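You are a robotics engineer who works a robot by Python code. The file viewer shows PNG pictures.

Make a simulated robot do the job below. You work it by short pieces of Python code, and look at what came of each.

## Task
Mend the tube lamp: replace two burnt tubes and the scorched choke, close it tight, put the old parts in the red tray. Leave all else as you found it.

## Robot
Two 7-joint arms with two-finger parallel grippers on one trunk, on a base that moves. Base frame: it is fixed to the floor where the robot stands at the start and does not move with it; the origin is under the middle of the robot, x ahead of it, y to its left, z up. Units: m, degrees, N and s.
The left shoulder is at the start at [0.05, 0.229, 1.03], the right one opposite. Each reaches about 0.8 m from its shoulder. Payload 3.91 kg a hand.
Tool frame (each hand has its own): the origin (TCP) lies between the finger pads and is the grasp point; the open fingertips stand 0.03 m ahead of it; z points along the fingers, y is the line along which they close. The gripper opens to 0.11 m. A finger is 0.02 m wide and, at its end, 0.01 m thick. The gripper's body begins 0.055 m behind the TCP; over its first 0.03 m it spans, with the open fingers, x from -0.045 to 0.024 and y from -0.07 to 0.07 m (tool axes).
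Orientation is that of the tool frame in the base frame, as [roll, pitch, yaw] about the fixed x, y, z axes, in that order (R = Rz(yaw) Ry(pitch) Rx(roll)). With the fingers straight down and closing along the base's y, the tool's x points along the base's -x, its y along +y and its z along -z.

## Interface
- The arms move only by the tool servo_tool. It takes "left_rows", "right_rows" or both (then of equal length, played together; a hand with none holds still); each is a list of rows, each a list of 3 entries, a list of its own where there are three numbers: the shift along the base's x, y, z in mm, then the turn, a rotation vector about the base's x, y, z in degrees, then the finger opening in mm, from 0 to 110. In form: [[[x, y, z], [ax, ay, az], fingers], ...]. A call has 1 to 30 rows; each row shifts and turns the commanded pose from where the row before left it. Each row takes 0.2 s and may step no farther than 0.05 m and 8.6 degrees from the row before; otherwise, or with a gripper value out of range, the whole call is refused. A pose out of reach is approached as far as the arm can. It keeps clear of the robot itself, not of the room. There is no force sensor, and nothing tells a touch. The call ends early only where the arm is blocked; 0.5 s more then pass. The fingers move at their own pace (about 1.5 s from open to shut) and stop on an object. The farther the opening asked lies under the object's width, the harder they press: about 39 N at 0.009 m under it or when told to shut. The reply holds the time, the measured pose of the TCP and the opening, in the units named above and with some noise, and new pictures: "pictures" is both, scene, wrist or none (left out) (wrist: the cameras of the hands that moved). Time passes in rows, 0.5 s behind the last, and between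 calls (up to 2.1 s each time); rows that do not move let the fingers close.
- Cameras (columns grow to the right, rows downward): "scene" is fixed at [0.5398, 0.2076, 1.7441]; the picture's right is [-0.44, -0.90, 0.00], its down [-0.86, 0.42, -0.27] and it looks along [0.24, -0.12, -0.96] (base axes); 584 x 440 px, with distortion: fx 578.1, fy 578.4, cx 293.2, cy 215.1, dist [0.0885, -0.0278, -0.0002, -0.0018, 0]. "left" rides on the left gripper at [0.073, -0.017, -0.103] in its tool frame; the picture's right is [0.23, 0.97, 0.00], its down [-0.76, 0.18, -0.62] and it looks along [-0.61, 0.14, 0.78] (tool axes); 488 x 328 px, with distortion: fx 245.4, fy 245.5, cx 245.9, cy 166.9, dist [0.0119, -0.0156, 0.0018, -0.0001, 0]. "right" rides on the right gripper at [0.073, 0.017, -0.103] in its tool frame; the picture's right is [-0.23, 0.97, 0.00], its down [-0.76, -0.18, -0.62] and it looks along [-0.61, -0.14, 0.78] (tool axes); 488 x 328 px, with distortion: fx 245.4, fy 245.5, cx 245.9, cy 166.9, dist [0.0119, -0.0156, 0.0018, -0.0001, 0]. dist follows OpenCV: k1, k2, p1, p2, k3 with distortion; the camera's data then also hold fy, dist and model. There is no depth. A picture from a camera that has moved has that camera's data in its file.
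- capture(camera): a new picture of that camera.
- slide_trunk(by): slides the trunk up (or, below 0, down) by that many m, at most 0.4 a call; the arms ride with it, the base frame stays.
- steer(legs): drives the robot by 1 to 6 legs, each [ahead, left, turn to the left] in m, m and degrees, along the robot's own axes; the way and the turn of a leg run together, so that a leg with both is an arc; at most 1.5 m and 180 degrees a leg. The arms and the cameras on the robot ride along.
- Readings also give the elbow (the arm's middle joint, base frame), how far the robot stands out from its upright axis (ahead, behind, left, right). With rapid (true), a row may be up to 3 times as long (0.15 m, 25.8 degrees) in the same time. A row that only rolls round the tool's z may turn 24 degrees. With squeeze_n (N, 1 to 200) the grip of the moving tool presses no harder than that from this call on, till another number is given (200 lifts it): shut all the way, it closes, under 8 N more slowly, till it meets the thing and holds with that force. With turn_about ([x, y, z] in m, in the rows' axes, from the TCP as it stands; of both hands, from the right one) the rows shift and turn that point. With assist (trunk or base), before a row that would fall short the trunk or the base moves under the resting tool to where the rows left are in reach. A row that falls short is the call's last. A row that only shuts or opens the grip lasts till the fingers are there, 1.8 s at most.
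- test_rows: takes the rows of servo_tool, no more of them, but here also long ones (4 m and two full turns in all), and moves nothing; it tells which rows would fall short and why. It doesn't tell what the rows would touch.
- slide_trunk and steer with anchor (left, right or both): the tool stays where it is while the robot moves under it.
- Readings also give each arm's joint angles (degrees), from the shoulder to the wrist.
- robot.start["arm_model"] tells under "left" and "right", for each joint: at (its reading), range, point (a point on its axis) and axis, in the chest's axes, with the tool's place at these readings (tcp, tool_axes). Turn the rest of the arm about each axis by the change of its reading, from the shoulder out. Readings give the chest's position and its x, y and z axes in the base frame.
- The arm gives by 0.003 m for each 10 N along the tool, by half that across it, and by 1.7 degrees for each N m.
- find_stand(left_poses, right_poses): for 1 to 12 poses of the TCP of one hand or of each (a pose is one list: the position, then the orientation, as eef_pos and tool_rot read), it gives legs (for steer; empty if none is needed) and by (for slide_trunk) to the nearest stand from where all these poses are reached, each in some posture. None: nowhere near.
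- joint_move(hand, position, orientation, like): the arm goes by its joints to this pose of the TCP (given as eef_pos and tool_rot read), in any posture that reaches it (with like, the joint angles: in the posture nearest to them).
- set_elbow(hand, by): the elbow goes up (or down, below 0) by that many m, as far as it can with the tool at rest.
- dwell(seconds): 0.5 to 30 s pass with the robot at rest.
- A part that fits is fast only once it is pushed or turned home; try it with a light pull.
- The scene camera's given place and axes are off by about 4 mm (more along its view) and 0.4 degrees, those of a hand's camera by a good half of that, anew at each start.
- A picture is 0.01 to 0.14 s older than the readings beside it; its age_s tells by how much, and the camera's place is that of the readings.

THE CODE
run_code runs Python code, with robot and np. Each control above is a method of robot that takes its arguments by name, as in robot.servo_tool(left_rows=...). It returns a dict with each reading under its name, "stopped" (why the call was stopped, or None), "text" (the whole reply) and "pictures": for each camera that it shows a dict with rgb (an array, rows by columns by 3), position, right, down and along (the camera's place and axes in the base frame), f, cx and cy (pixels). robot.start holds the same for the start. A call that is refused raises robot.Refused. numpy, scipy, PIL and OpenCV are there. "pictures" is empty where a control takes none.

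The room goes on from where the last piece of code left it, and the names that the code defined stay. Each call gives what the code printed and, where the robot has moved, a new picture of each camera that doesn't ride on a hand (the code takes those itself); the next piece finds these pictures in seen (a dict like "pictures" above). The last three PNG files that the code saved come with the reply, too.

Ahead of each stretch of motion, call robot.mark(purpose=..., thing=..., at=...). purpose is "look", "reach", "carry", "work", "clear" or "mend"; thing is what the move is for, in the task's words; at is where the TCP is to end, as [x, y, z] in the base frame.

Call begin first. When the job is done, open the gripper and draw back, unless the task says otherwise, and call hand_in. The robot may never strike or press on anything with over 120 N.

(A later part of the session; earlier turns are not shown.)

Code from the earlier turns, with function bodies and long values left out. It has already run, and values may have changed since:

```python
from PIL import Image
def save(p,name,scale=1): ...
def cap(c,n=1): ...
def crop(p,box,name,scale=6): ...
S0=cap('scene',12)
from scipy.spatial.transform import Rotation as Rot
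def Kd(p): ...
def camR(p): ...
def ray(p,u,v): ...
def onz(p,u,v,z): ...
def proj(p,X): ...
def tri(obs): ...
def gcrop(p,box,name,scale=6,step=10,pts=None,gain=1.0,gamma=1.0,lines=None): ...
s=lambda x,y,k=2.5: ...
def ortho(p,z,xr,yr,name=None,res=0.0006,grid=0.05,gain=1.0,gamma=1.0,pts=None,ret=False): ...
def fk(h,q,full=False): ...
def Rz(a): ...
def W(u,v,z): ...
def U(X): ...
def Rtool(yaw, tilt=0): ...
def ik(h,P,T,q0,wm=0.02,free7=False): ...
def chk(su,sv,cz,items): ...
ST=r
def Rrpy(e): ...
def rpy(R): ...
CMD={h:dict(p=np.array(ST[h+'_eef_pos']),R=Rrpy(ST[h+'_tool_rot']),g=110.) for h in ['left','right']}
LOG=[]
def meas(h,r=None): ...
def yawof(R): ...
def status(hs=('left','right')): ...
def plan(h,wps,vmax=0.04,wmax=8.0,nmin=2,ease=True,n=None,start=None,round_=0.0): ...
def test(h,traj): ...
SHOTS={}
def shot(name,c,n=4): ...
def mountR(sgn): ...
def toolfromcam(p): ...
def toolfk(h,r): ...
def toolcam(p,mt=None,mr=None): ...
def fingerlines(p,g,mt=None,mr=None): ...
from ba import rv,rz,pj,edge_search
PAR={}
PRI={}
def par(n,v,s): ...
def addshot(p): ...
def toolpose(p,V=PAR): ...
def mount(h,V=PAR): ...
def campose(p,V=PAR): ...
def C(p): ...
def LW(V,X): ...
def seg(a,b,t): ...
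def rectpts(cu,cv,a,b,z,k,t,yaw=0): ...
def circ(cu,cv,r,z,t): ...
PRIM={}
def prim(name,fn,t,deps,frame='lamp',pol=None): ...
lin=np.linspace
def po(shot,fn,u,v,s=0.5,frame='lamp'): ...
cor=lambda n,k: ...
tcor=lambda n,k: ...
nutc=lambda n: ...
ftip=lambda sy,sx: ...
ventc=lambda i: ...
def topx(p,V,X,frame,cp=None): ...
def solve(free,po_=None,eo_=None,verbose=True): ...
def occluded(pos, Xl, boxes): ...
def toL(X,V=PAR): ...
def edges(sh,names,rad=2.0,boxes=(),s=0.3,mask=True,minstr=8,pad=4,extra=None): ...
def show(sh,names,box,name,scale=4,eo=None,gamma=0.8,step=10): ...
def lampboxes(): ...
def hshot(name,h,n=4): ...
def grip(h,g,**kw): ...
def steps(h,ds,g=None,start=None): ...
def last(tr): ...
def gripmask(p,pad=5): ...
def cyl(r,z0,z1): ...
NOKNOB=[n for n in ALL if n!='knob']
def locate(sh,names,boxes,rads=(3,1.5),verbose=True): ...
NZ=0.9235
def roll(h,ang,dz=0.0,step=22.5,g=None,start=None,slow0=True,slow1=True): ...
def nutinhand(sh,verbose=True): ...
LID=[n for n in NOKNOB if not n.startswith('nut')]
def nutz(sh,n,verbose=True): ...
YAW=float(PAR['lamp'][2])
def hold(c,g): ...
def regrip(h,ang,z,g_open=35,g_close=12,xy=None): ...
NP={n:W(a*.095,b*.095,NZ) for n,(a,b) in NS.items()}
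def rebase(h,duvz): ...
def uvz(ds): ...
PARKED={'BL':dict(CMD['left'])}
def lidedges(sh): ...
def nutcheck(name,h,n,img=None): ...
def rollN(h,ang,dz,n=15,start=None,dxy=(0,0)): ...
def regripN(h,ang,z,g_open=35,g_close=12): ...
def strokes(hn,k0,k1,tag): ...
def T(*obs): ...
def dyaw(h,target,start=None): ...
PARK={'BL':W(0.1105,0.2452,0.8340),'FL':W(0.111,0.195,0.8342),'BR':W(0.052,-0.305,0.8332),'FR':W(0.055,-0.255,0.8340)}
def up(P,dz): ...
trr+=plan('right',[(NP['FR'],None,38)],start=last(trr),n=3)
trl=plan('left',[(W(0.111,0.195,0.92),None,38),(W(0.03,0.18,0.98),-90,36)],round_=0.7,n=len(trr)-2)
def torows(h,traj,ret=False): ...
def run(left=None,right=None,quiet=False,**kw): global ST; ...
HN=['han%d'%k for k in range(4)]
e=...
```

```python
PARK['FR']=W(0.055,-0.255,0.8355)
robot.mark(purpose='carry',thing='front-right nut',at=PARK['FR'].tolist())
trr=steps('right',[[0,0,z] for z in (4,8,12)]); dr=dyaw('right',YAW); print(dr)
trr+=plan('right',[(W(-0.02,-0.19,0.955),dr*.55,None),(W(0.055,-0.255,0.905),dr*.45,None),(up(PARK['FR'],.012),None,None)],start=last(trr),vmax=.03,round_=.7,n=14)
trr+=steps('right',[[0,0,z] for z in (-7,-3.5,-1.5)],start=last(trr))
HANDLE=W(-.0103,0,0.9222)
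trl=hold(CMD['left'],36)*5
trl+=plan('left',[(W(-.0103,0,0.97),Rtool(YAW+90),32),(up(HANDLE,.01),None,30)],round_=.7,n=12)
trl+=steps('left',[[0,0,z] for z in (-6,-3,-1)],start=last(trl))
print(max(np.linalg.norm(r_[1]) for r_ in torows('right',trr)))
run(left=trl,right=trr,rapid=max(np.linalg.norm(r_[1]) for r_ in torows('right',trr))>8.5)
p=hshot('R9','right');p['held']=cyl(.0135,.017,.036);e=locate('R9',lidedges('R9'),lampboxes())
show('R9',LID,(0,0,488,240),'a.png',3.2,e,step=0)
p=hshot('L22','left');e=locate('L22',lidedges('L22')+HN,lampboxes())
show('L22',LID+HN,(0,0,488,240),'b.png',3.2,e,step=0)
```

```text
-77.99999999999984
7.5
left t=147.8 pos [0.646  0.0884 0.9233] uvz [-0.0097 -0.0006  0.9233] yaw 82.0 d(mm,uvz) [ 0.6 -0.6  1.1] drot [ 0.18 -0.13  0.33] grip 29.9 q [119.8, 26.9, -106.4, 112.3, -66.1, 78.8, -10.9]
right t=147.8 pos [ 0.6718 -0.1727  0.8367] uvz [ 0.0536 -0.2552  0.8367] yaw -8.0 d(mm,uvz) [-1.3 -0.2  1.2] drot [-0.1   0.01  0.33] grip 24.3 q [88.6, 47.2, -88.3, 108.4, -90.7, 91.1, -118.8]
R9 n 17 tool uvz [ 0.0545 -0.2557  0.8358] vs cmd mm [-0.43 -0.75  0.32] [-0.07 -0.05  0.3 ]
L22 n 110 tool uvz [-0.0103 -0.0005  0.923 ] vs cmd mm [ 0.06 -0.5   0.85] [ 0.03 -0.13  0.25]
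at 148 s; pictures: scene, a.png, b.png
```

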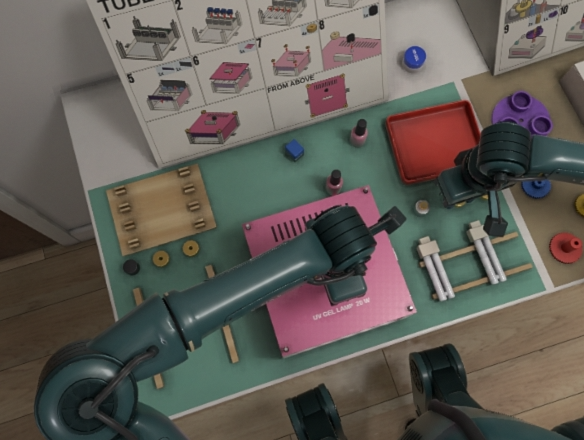

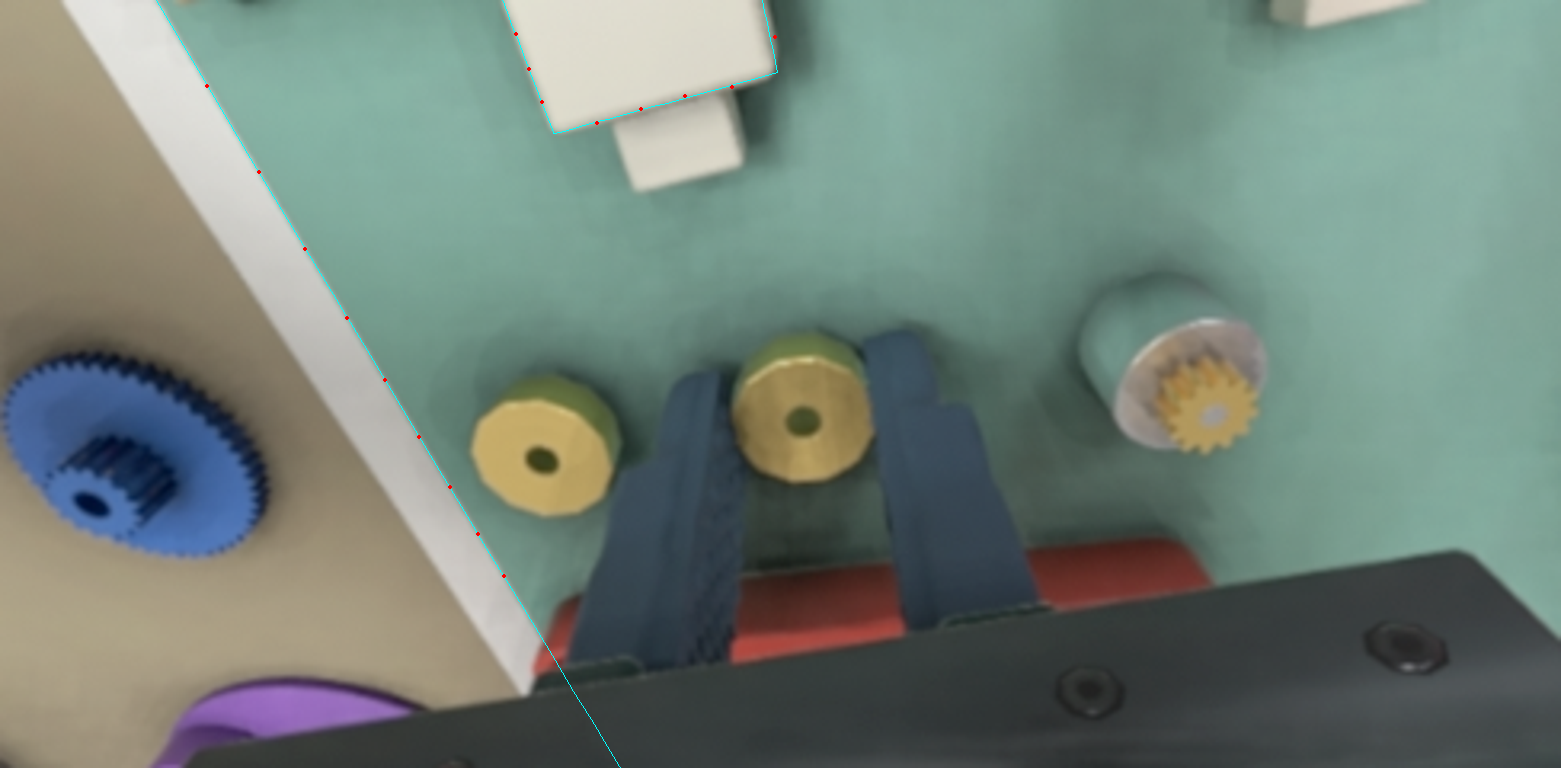

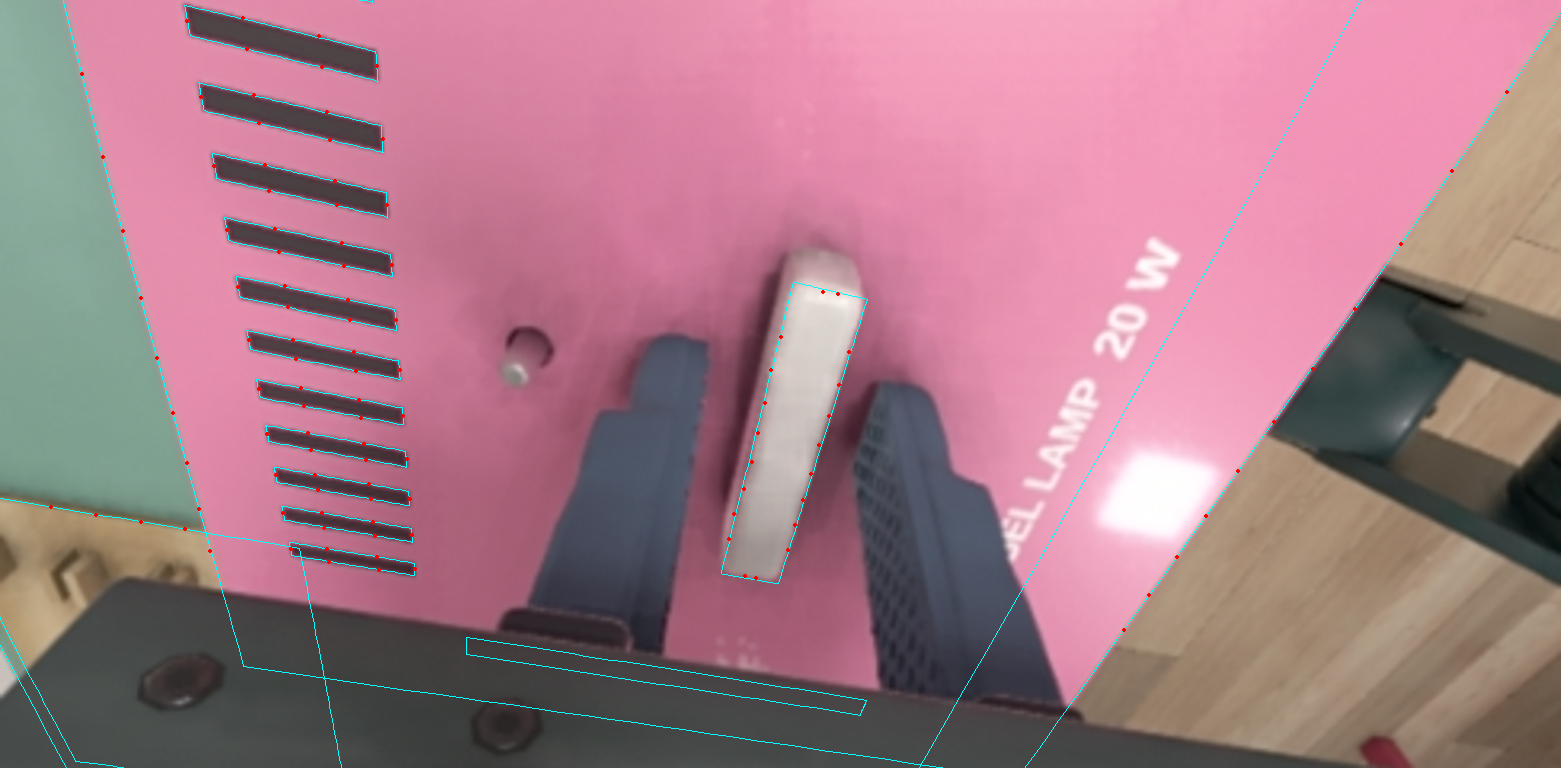

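```python
robot.mark(purpose='carry',thing='lamp lid',at=up(HANDLE,.04).tolist())
run(left=hold(CMD['left'],0),right=hold(CMD['right'],38))
PARKED['FR']=dict(CMD['right']); LID_AT=dict(CMD['left'])
p=hshot('R10','right');e=locate('R10',lidedges('R10'),lampboxes())
p=hshot('L23','left');e=locate('L23',lidedges('L23'),lampboxes())
run(left=steps('left',[[0,0,z] for z in (2,4,6,8,10,8,4)]),right=steps('right',[[0,0,z] for z in (5,10,15,20,20,15,5)]))
p=hshot('L24','left'); gcrop(p,(0,0,488,240),'a.png',3.2,step=0)
# lid pose in the hand
par('hl',np.zeros(6),[.005]*3+[3]*3)
T0=toolpose(SHOTS['L23'])
def lid_in_tool(V,X):   # X lamp-frame points of the seated lid -> tool frame, with in-hand change hl
    Xt=(LW(PAR0,X)-T0[0])@T0[1]; c=np.array([0,0,.025]); return (Xt-c)@rv(V['hl'][3:]).T+c+V['hl'][:3]
PAR0={k:v.copy() for k,v in PAR.items()}
HL=[]
for n in LID:
    if n.startswith('vent') or n in('lid0','lid2'):
        prim('h_'+n,lambda V,t,f=PRIM[n]['fn']:lid_in_tool(V,f(PAR0,t)),PRIM[n]['t'],['hl'],'tool'); HL.append('h_'+n)
def lidinhand(sh):
    for rad in (3,1.5):
        e=edges(sh,HL,rad=rad); solve(['hl'],[],e,verbose=False)
    print(sh,'lid in hand',np.round(PAR['hl'][:3]*1000,2),np.round(PAR['hl'][3:],2)); return e
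lidinhand('L23');lidinhand('L24');
```

```text
left t=148.8 pos [0.646  0.0884 0.9233] uvz [-0.0097 -0.0006  0.9233] yaw 82.0 d(mm,uvz) [ 0.6 -0.6  1.1] drot [ 0.18 -0.13  0.33] grip 11.4 q [119.8, 26.9, -106.4, 112.3, -66.1, 78.8, -10.9]
right t=148.8 pos [ 0.6718 -0.1727  0.8367] uvz [ 0.0536 -0.2552  0.8367] yaw -8.6 d(mm,uvz) [-1.3 -0.2  1.2] drot [-0.11 -0.08 -0.27] grip 38.7 q [88.6, 47.2, -88.2, 108.4, -90.7, 91.1, -118.3]
R10 n 16 tool uvz [ 0.0545 -0.2554  0.8365] vs cmd mm [-0.47 -0.47  0.98] [ 0.   -0.04 -0.22]
L23 n 91 tool uvz [-0.01   -0.0004  0.9229] vs cmd mm [ 0.29 -0.41  0.74] [ 0.08 -0.08  0.2 ]
left t=150.6 pos [0.6463 0.0896 0.9651] uvz [-0.0096  0.0007  0.9651] yaw 81.9 d(mm,uvz) [0.7 0.7 0.9] drot [ 0.1  -0.01  0.23] grip 11.4 q [123.7, 27.0, -103.6, 109.5, -61.0, 83.3, -13.1]
right t=150.6 pos [ 0.673 -0.173  0.926] uvz [ 0.0549 -0.2553  0.926 ] yaw -8.6 d(mm,uvz) [-0.1 -0.3  0.5] drot [-0.11 -0.08 -0.27] grip 38.7 q [96.9, 45.8, -82.2, 105.8, -81.8, 100.9, -118.3]
L23 lid in hand [ 0.05  0.   -0.01] [-0.01 -0.08 -0.02]
L24 lid in hand [ 0.06 -0.   -0.02] [-0.01 -0.11 -0.05]
at 151 s; pictures: scene, a.png
```

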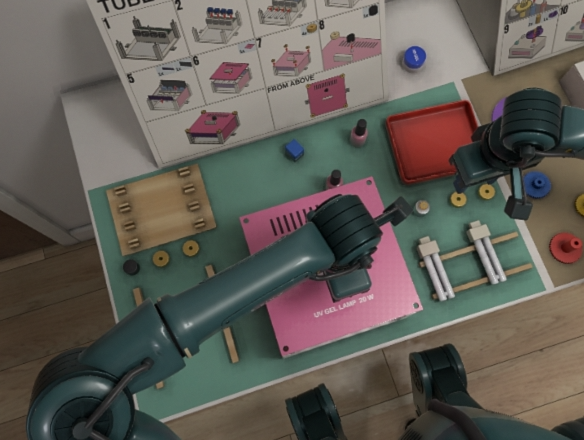

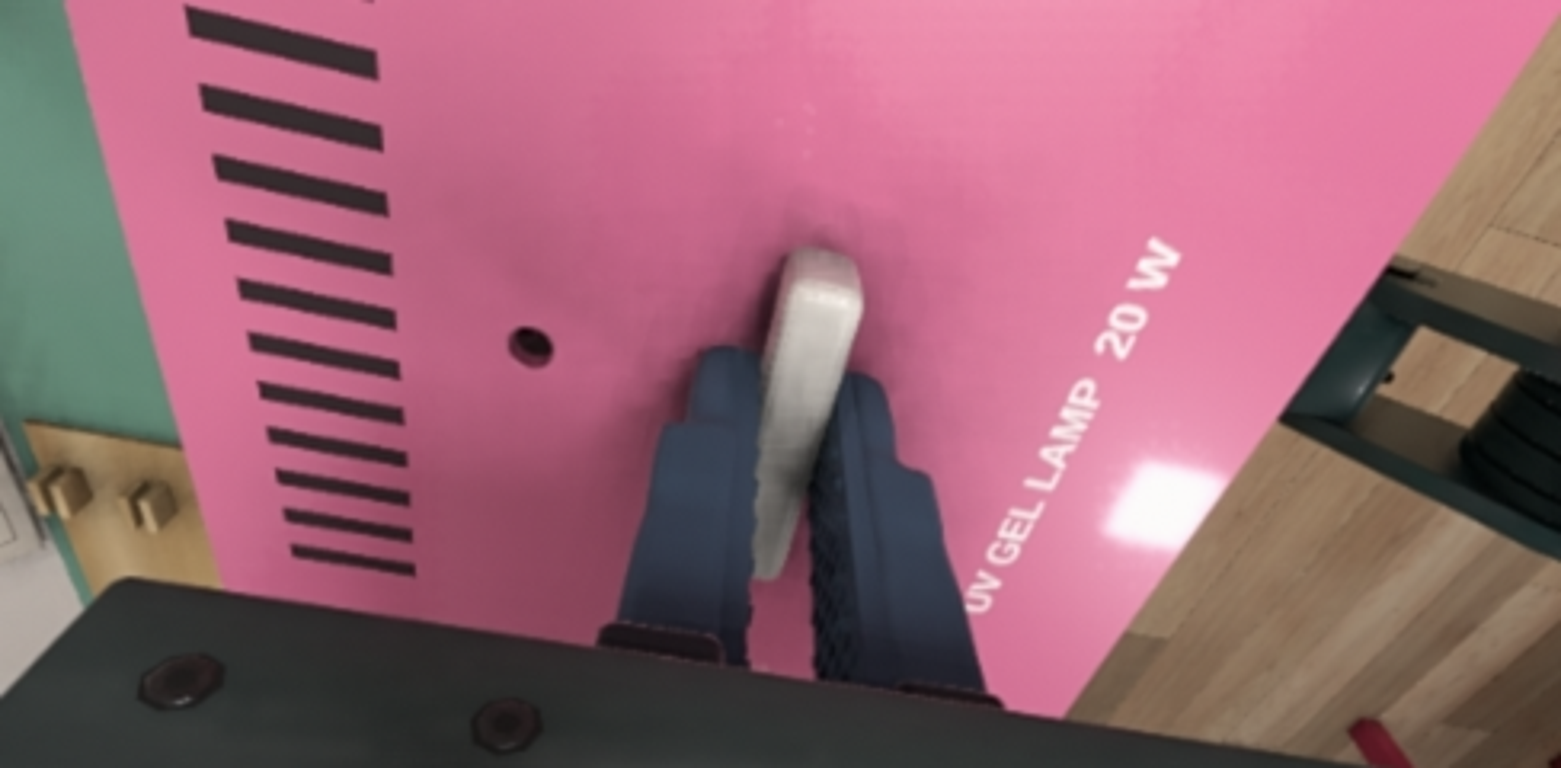

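```python
LIDP=W(-.028,.235,0.8475)
robot.mark(purpose='carry',thing='lamp lid',at=LIDP.tolist())
tr=plan('left',[(W(-.028,.235,0.964),None,None),(W(-.028,.235,0.862),None,None)],vmax=.032,round_=.7)
tr+=steps('left',[[0,0,z] for z in (-6,-4,-2.5,-1.5,-0.5)],start=last(tr))
print(np.array([U(t[0]) for t in tr]))
run(left=tr)
p=hshot('L25','left'); gcrop(p,(0,0,488,240),'a.png',3.2,step=0); lidinhand('L25')
S2=shot('S2','scene',10)
gcrop(S2,(230,170,430,370),'b.png',6)
```

```text
[[-0.0114  0.0145  0.9642]
 [-0.0136  0.0435  0.9642]
 [-0.0158  0.0726  0.9641]
 [-0.018   0.1016  0.9641]
 [-0.0201  0.1306  0.9641]
 [-0.0223  0.1596  0.9641]
 [-0.0245  0.1887  0.964 ]
 [-0.0266  0.217   0.9633]
 [-0.0279  0.233   0.9503]
 [-0.028   0.235   0.9231]
 [-0.028   0.235   0.894 ]
 [-0.028   0.235   0.8722]
 [-0.028   0.235   0.862 ]
 [-0.028   0.235   0.856 ]
 [-0.028   0.235   0.852 ]
 [-0.028   0.235   0.8495]
 [-0.028   0.235   0.848 ]
 [-0.028   0.235   0.8475]]
left t=154.4 pos [0.6623 0.324  0.8497] uvz [-0.0278  0.2349  0.8497] yaw 81.9 d(mm,uvz) [ 0.2 -0.1  2.2] drot [-0.01 -0.1   0.23] grip 11.4 q [116.0, 72.4, -116.4, 125.2, -84.7, 84.4, -39.4]
L25 lid in hand [ 0.1  -0.02 -0.02] [-0.   -0.18 -0.14]
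at 154 s; pictures: scene, a.png, b.png
```

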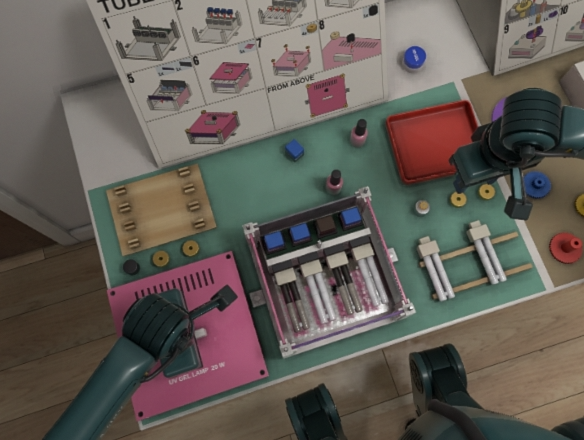

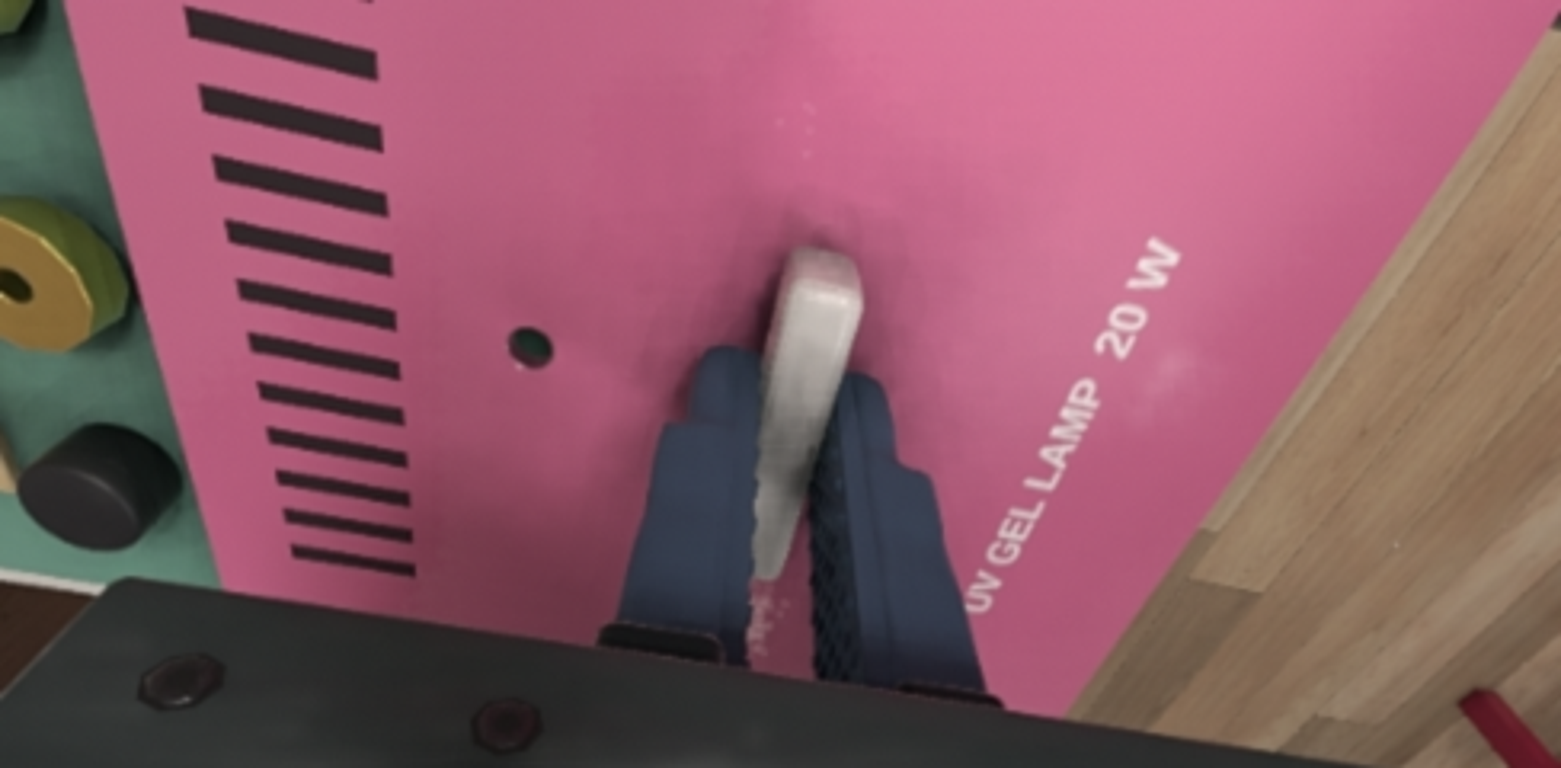

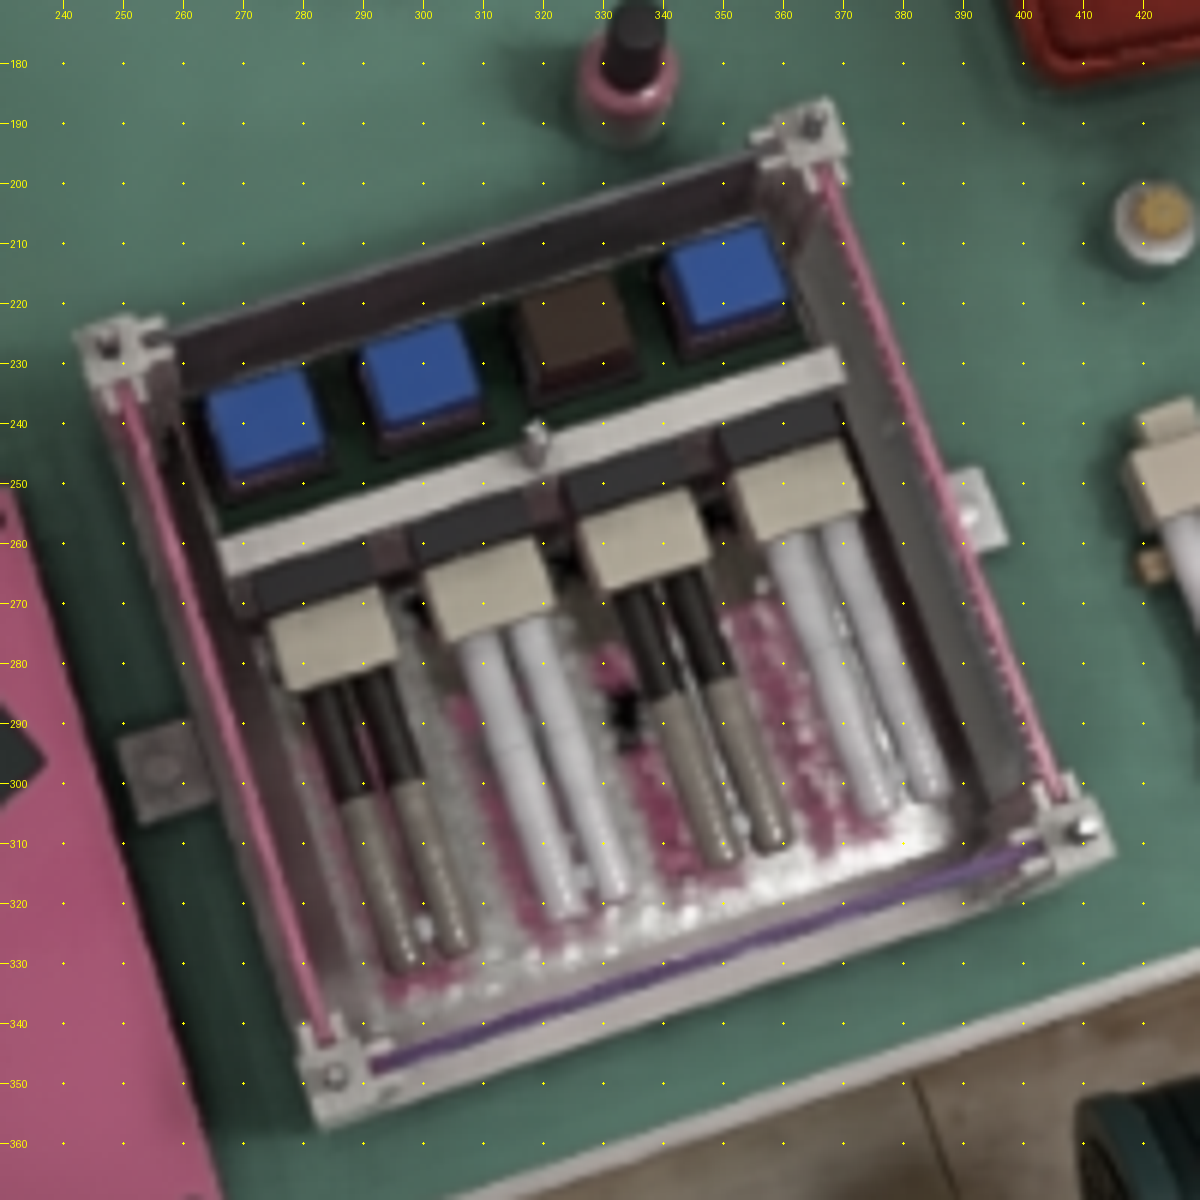

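```python
ortho(C('S2'),0.875,(0.52,0.79),(-0.05,0.22),'a.png',res=0.00022,grid=0.02,gamma=.75)
def fingertri(obs):
    o=[]
    for sh,u,v,sy in obs:
        p=SHOTS[sh]; mt,mr=mount(p['cam']); q=toolcam(p,mt-np.array([0,sy*p['grip']/2,0]),mr); o.append((q,u,v))
    return tri(o)
print('thick corner',fingertri([('L1',92,109.5,-1),('L2',153.5,121,-1),('L4',195.5,129.5,-1)]))
print('junction',fingertri([('L1',110.5,109.3,-1),('L2',166.5,120.5,-1),('L4',204,129.5,-1)]))
print('tip inner',fingertri([('L1',147.3,91,-1),('L2',194.3,100.8,-1),('L4',227.5,108,-1)]))
print('tip outer',fingertri([('L1',130,88,-1),('L2',177,98.3,-1),('L4',210.5,106.3,-1)]))
for n,px in {'t1':(285.3,275.8),'t2':(311,267.7),'t3':(337,259.5),'t4':(362.3,251.3)}.items(): print(n,[toL(onz(C('S2'),*px,z)) for z in (.87,.88)])
for n,px in {'c1':(273.7,239.8),'c2':(299.3,231.7),'c3':(325,223.5),'c4':(350.5,215.3)}.items(): print(n,[toL(onz(C('S2'),*px,z)) for z in (.87,.88)])
gcrop(S0,(275,130,315,170),'b.png',16)
im=[]
for sh,bx in (('R3',(135,135,190,190)),('L1',(15,55,70,110)),('R4',(125,145,180,200))):
    gcrop(SHOTS[sh],bx,'t.png',9,gamma=.7); im.append(np.array(Image.open('t.png')))
Image.fromarray(np.hstack(im)).save('c.png'); import os; os.remove('t.png')
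```

```text
thick corner (array([ 0.0118, -0.0138, -0.0025]), [array([-0. , -0.3]), array([0.1, 0.3]), array([-0.1,  0. ])])
junction (array([ 0.0077, -0.0105,  0.0066]), [array([0. , 0.6]), array([-0.3,  0.4]), array([ 0.3, -1. ])])
tip inner (array([ 0.0102, -0.0008,  0.0291]), [array([-0.2, -0.2]), array([0.3, 0.2]), array([-0.2, -0. ])])
tip outer (array([ 0.0087, -0.0103,  0.0305]), [array([-0.3,  0.4]), array([0.5, 0.3]), array([-0.1, -0.7])])
t1 [array([0.0094, 0.0626, 0.87  ]), array([0.0077, 0.063 , 0.88  ])]
t2 [array([0.0092, 0.0214, 0.87  ]), array([0.0075, 0.0223, 0.88  ])]
t3 [array([ 0.009 , -0.0207,  0.87  ]), array([ 0.0074, -0.0193,  0.88  ])]
t4 [array([ 0.0092, -0.062 ,  0.87  ]), array([ 0.0075, -0.0602,  0.88  ])]
c1 [array([0.0685, 0.0627, 0.87  ]), array([0.0662, 0.0631, 0.88  ])]
c2 [array([0.0686, 0.0209, 0.87  ]), array([0.0663, 0.0217, 0.88  ])]
c3 [array([ 0.0688, -0.0215,  0.87  ]), array([ 0.0665, -0.0201,  0.88  ])]
c4 [array([ 0.0691, -0.0639,  0.87  ]), array([ 0.0668, -0.062 ,  0.88  ])]
at 154 s; pictures: a.png, b.png, c.png
```

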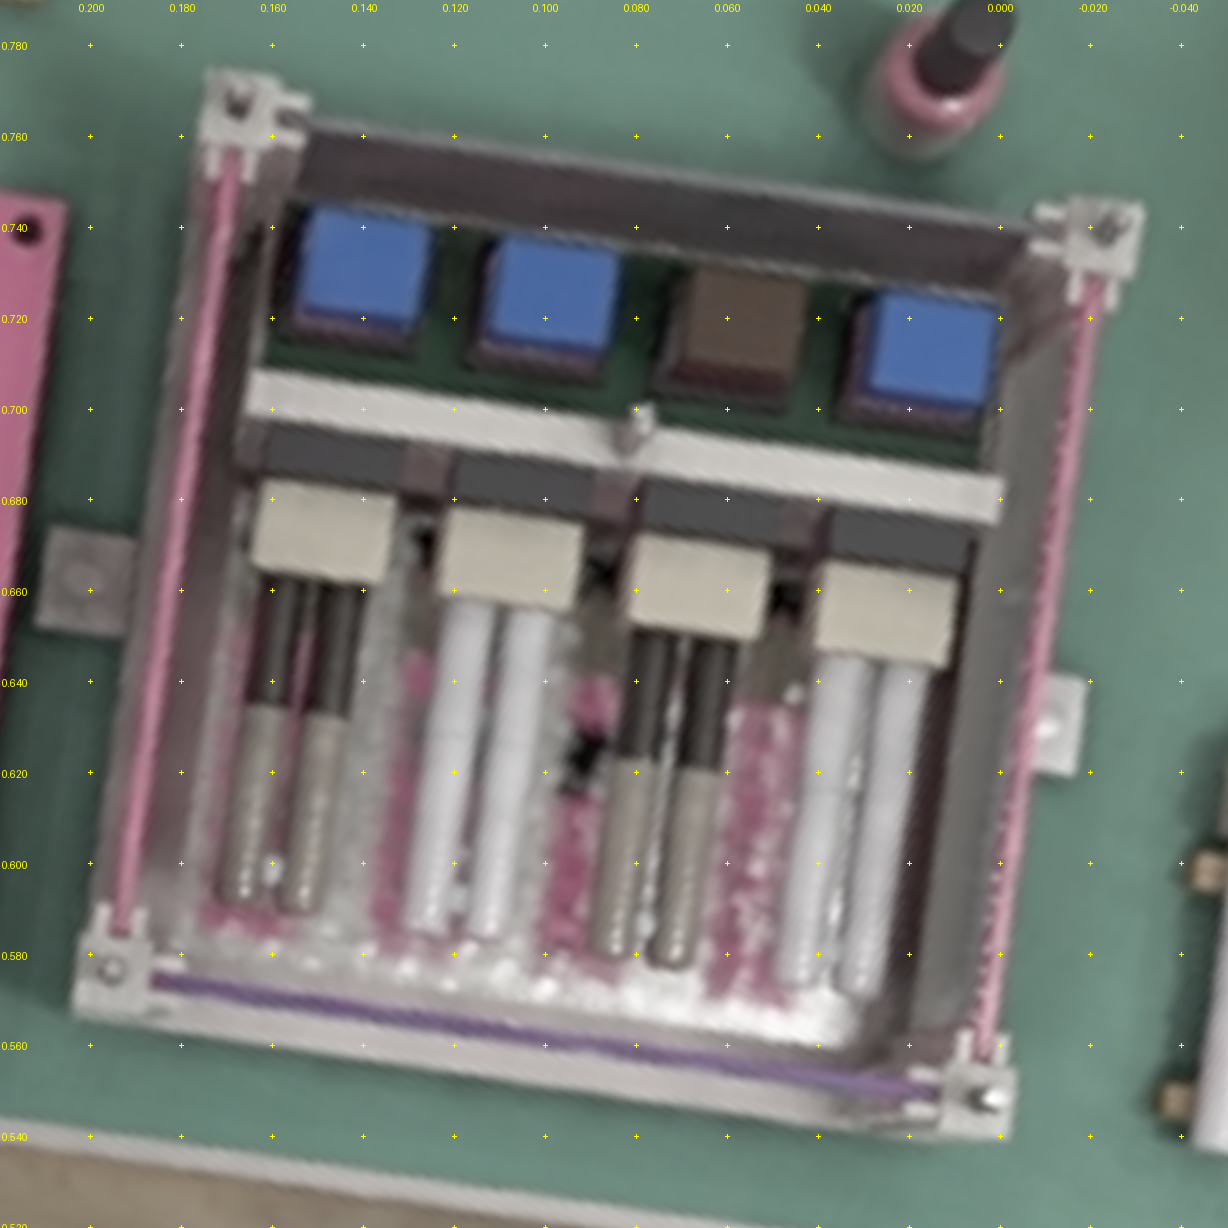

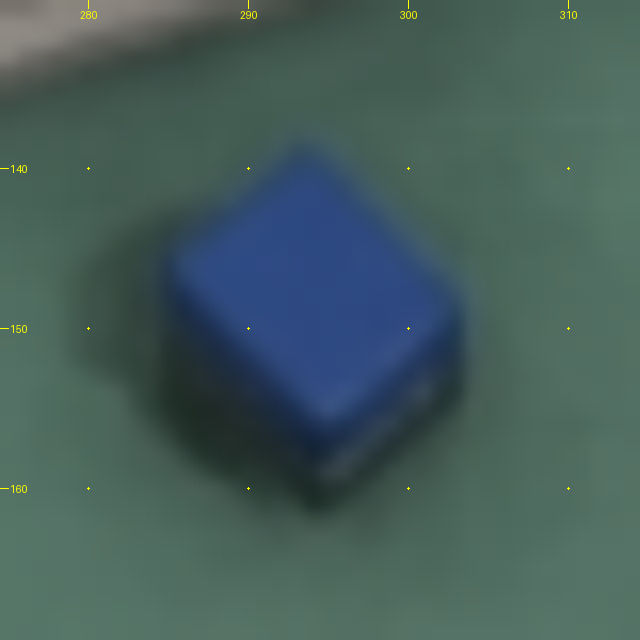

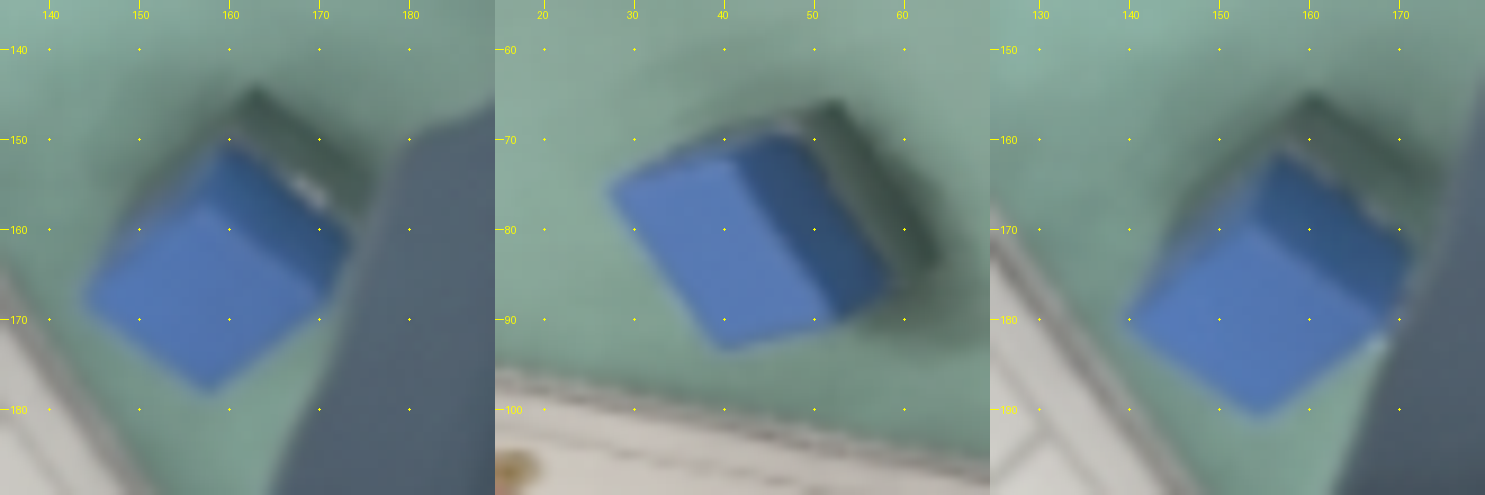

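```python
cs=[T(('S0',293.5,138.2),('R3',143.3,167.8),('L1',39.5,93.7)),T(('S0',303.3,148.6),('R3',157.2,157.2),('L1',27,75.7)),T(('S0',295,156),('R3',171,168.5),('L1',41,72.3)),T(('S0',284.8,146),('R3',157.5,178.6),('L1',52.5,90))]
for c in cs: print(c)
par('sc',[.2225,-.021,.012,.010,.825,20],[.01,.01,.003,.003,.01,20])
for k in range(4): prim('sc%d'%k,lambda V,t,k=k:rectpts(*V['sc'][:5],k,t,V['sc'][5]),lin(.2,.8,4),['sc'])
P4=np.array([c[0] for c in cs]); PAR['sc'][:2]=P4[:,:2].mean(0);PAR['sc'][4]=P4[:,2].mean()
d=P4[0]+P4[3]-P4[1]-P4[2]; d2=P4[0]+P4[1]-P4[2]-P4[3]; print(np.linalg.norm(d)/2,np.degrees(np.arctan2(d[1],d[0])),np.linalg.norm(d2)/2,np.degrees(np.arctan2(d2[1],d2[0])))
PAR['sc'][5]=np.degrees(np.arctan2(d[1],d[0]));PAR['sc'][2]=np.linalg.norm(d)/4;PAR['sc'][3]=np.linalg.norm(d2)/4
PRI['sc'][0][:]=PAR['sc']
SC=['sc%d'%k for k in range(4)]
for rad in (1.5,1.2):
    e=sum([edges(sh,SC,rad=rad,pad=1) for sh in ('S0','L1','R3','R4')],[]); solve(['sc'],[],e)
# interior
par('tin',[.0095,0,.042,.868],[.005,.001,.001,.01])
TI=[]
for i in range(4):
    for k in range(4):
        prim('ti%d_%d'%(i,k),lambda V,t,k=k,i=i:rectpts(V['tin'][0],V['tin'][1]+(1.5-i)*V['tin'][2],V['tb'][0],V['tb'][1],V['tin'][3],k,t),lin(.2,.8,4),['tin']); TI.append('ti%d_%d'%(i,k))
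par('cin',[.0674,0,.042,.010,.012,.875],[.005,.001,.001,.002,.002,.01])
CI=[]
for i in range(4):
    for k in range(4):
        prim('ci%d_%d'%(i,k),lambda V,t,k=k,i=i:rectpts(V['cin'][0],V['cin'][1]+(1.5-i)*V['cin'][2],*V['cin'][3:],k,t),lin(.2,.8,4),['cin']); CI.append('ci%d_%d'%(i,k))
for rad in (1.5,1.2):
    e=edges('S2',TI+CI,rad=rad); solve(['tin','cin'],[],e)
show('S2',TI+CI,(240,190,420,350),'a.png',6,e)
```

```text
(array([ 0.2383, -0.0249,  0.826 ]), [array([ 0.2, -0. ]), array([-0.1,  0.2]), array([ 0.3, -0.1])])
(array([ 0.2153, -0.0347,  0.8261]), [array([ 0. , -0.1]), array([-0.1,  0.1]), array([ 0.1, -0.2])])
(array([ 0.2069, -0.0163,  0.8262]), [array([-0.4, -0. ]), array([ 0.2, -0.4]), array([-0.5,  0. ])])
(array([ 0.2291, -0.0063,  0.8266]), [array([ 0.2, -0.1]), array([ 0.4, -0.1]), array([0.1, 0.4])])
0.024673802770906132 23.61739264767328 0.02048162210191361 -64.62794359639335
sc [ 0.222  -0.0207  0.0127  0.0106  0.8267 25.0633] +- [0.0001 0.0001 0.0001 0.0001 0.0002 0.7189]
rms 0.8223588582789814
sc [ 0.2218 -0.0206  0.0128  0.0106  0.8269 25.3998] +- [0.0001 0.0001 0.0001 0.0001 0.0002 0.7267]
rms 0.7853338216245604
tin [0.0092 0.0002 0.0419 0.8702] +- [0.0006 0.0004 0.0002 0.0036]
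cin [ 0.067  -0.0003  0.042   0.0102  0.0125  0.8782] +- [0.0014 0.0007 0.0003 0.0001 0.0001 0.0061]
rms 0.9174601293382061
tin [0.0091 0.0003 0.0419 0.8711] +- [0.0006 0.0004 0.0002 0.0036]
cin [ 0.067  -0.0003  0.042   0.0102  0.0125  0.8782] +- [0.0014 0.0007 0.0003 0.0001 0.0001 0.0061]
rms 0.9138750534593958
at 154 s; pictures: a.png
```

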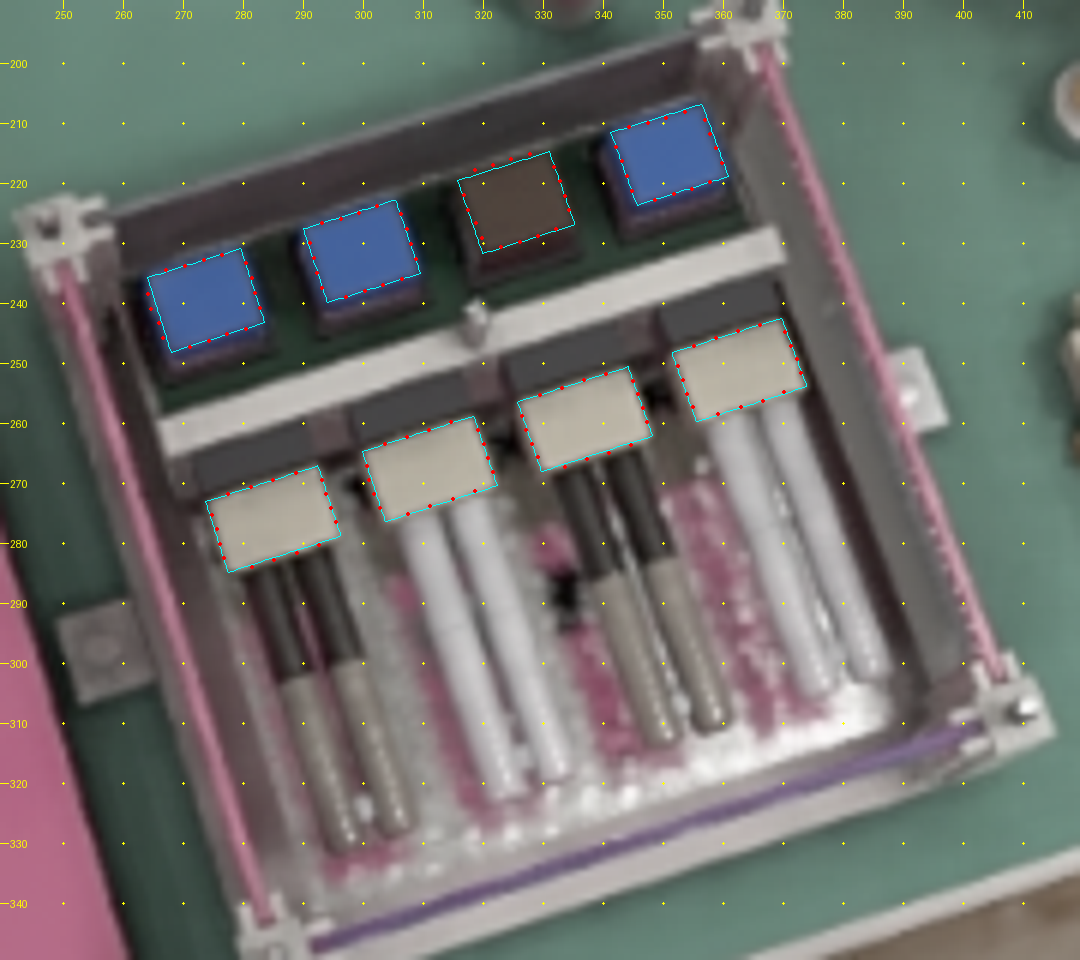

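```python
sS=lambda x,y:(230+x/8-.5,y/8-.5); s3=lambda x,y:(x/3.2-.5,y/3.2-.5)
B=[T(('S0',*sS(925,845)),('R3',*s3(181,278)),('R4',*s3(145,305))),T(('S0',*sS(660,922)),('R3',*s3(308,445)),('R4',*s3(284,480))),T(('S0',*sS(625,690)),('R3',*s3(136,561)),('R4',*s3(95,610))),T(('S0',*sS(770,720)),('R3',*s3(119,443)),('R4',*s3(77,484)))]
for b in B: print(b)
gcrop(SHOTS['R3'],(0,60,220,240),'a.png',5)
print('bottle1 cap',T(('S0',336,173.7),('L5',160,172.3)))
```

```text
(array([ 0.2733, -0.1311,  0.8175]), [array([ 0.1, -0.2]), array([0.4, 0.1]), array([0. , 0.1])])
(array([ 0.2742, -0.0702,  0.8167]), [array([ 0. , -0.1]), array([0.1, 0.1]), array([ 0.1, -0.1])])
(array([ 0.3031, -0.0706,  0.87  ]), [array([ 0.2, -0.4]), array([0.6, 0. ]), array([0.4, 0. ])])
(array([ 0.2948, -0.1005,  0.8537]), [array([ 0.1, -0.2]), array([0.5, 0. ]), array([-0. ,  0.1])])
bottle1 cap (array([ 0.1407, -0.0641,  0.8725]), [array([-0.1,  0. ]), array([-0.1, -0. ])])
at 154 s; pictures: a.png
```

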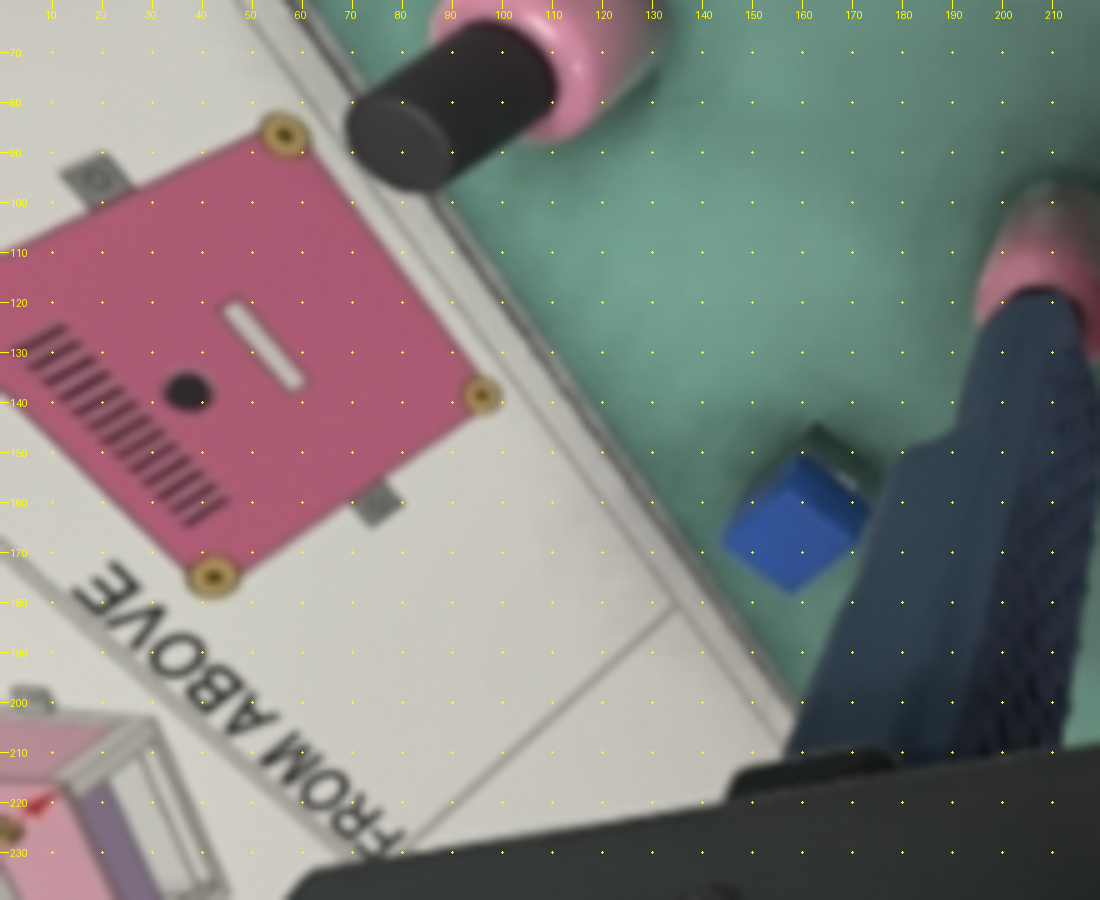

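```python
robot.mark(purpose='clear',thing='lamp lid',at=W(0.13,0.235,0.96).tolist())
run(left=hold(CMD['left'],30),quiet=True)
LIDPARK=dict(CMD['left'])
p=hshot('L26','left'); lidinhand('L26'); status(['left'])
robot.mark(purpose='reach',thing='burnt tube (third from left)',at=W(-.013,-.021,0.885).tolist())
trl=plan('left',[(W(-.028,.235,0.90),None,30),(W(0.13,0.235,0.96),25.4,38)],round_=.7,vmax=.03,n=10)
trr=plan('right',[(W(0.02,-0.14,0.955),None,34),(W(-.013,-.021,0.95),Rtool(YAW),30)],round_=.7,n=10)
run(left=trl,right=trr)
p=hshot('R11','right',8)
gcrop(p,(0,0,488,240),'a.png',3.2,step=0,gamma=.8)
show('R11',TI+CI,(0,0,488,240),'b.png',3.2,step=20)
```

```text
L26 lid in hand [ 0.07 -0.02 -2.12] [ 0.02 -0.15 -0.15]
left t=155.2 pos [0.662  0.3228 0.8476] uvz [-0.0279  0.2337  0.8476] yaw 81.9 d(mm,uvz) [ 0.1 -1.4  0.1] drot [ 0.08 -0.11  0.23] grip 30.3 q [115.8, 72.4, -116.6, 125.2, -84.9, 84.1, -39.4]
left t=157.7 pos [0.8185 0.2999 0.9613] uvz [0.1303 0.2337 0.9613] yaw 106.8 d(mm,uvz) [ 0.3 -1.3  1.3] drot [-0.37  0.2  -0.27] grip 38.3 q [118.9, 46.6, -111.8, 81.7, -70.6, 92.8, -33.3]
right t=157.7 pos [0.6399 0.0686 0.9513] uvz [-0.0129 -0.0211  0.9513] yaw -8.3 d(mm,uvz) [ 0.  -0.   1.3] drot [0.24 0.27 0.03] grip 30.5 q [102.6, 8.0, -82.5, 96.1, -76.2, 97.5, -89.8]
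at 158 s; pictures: scene, a.png, b.png
```

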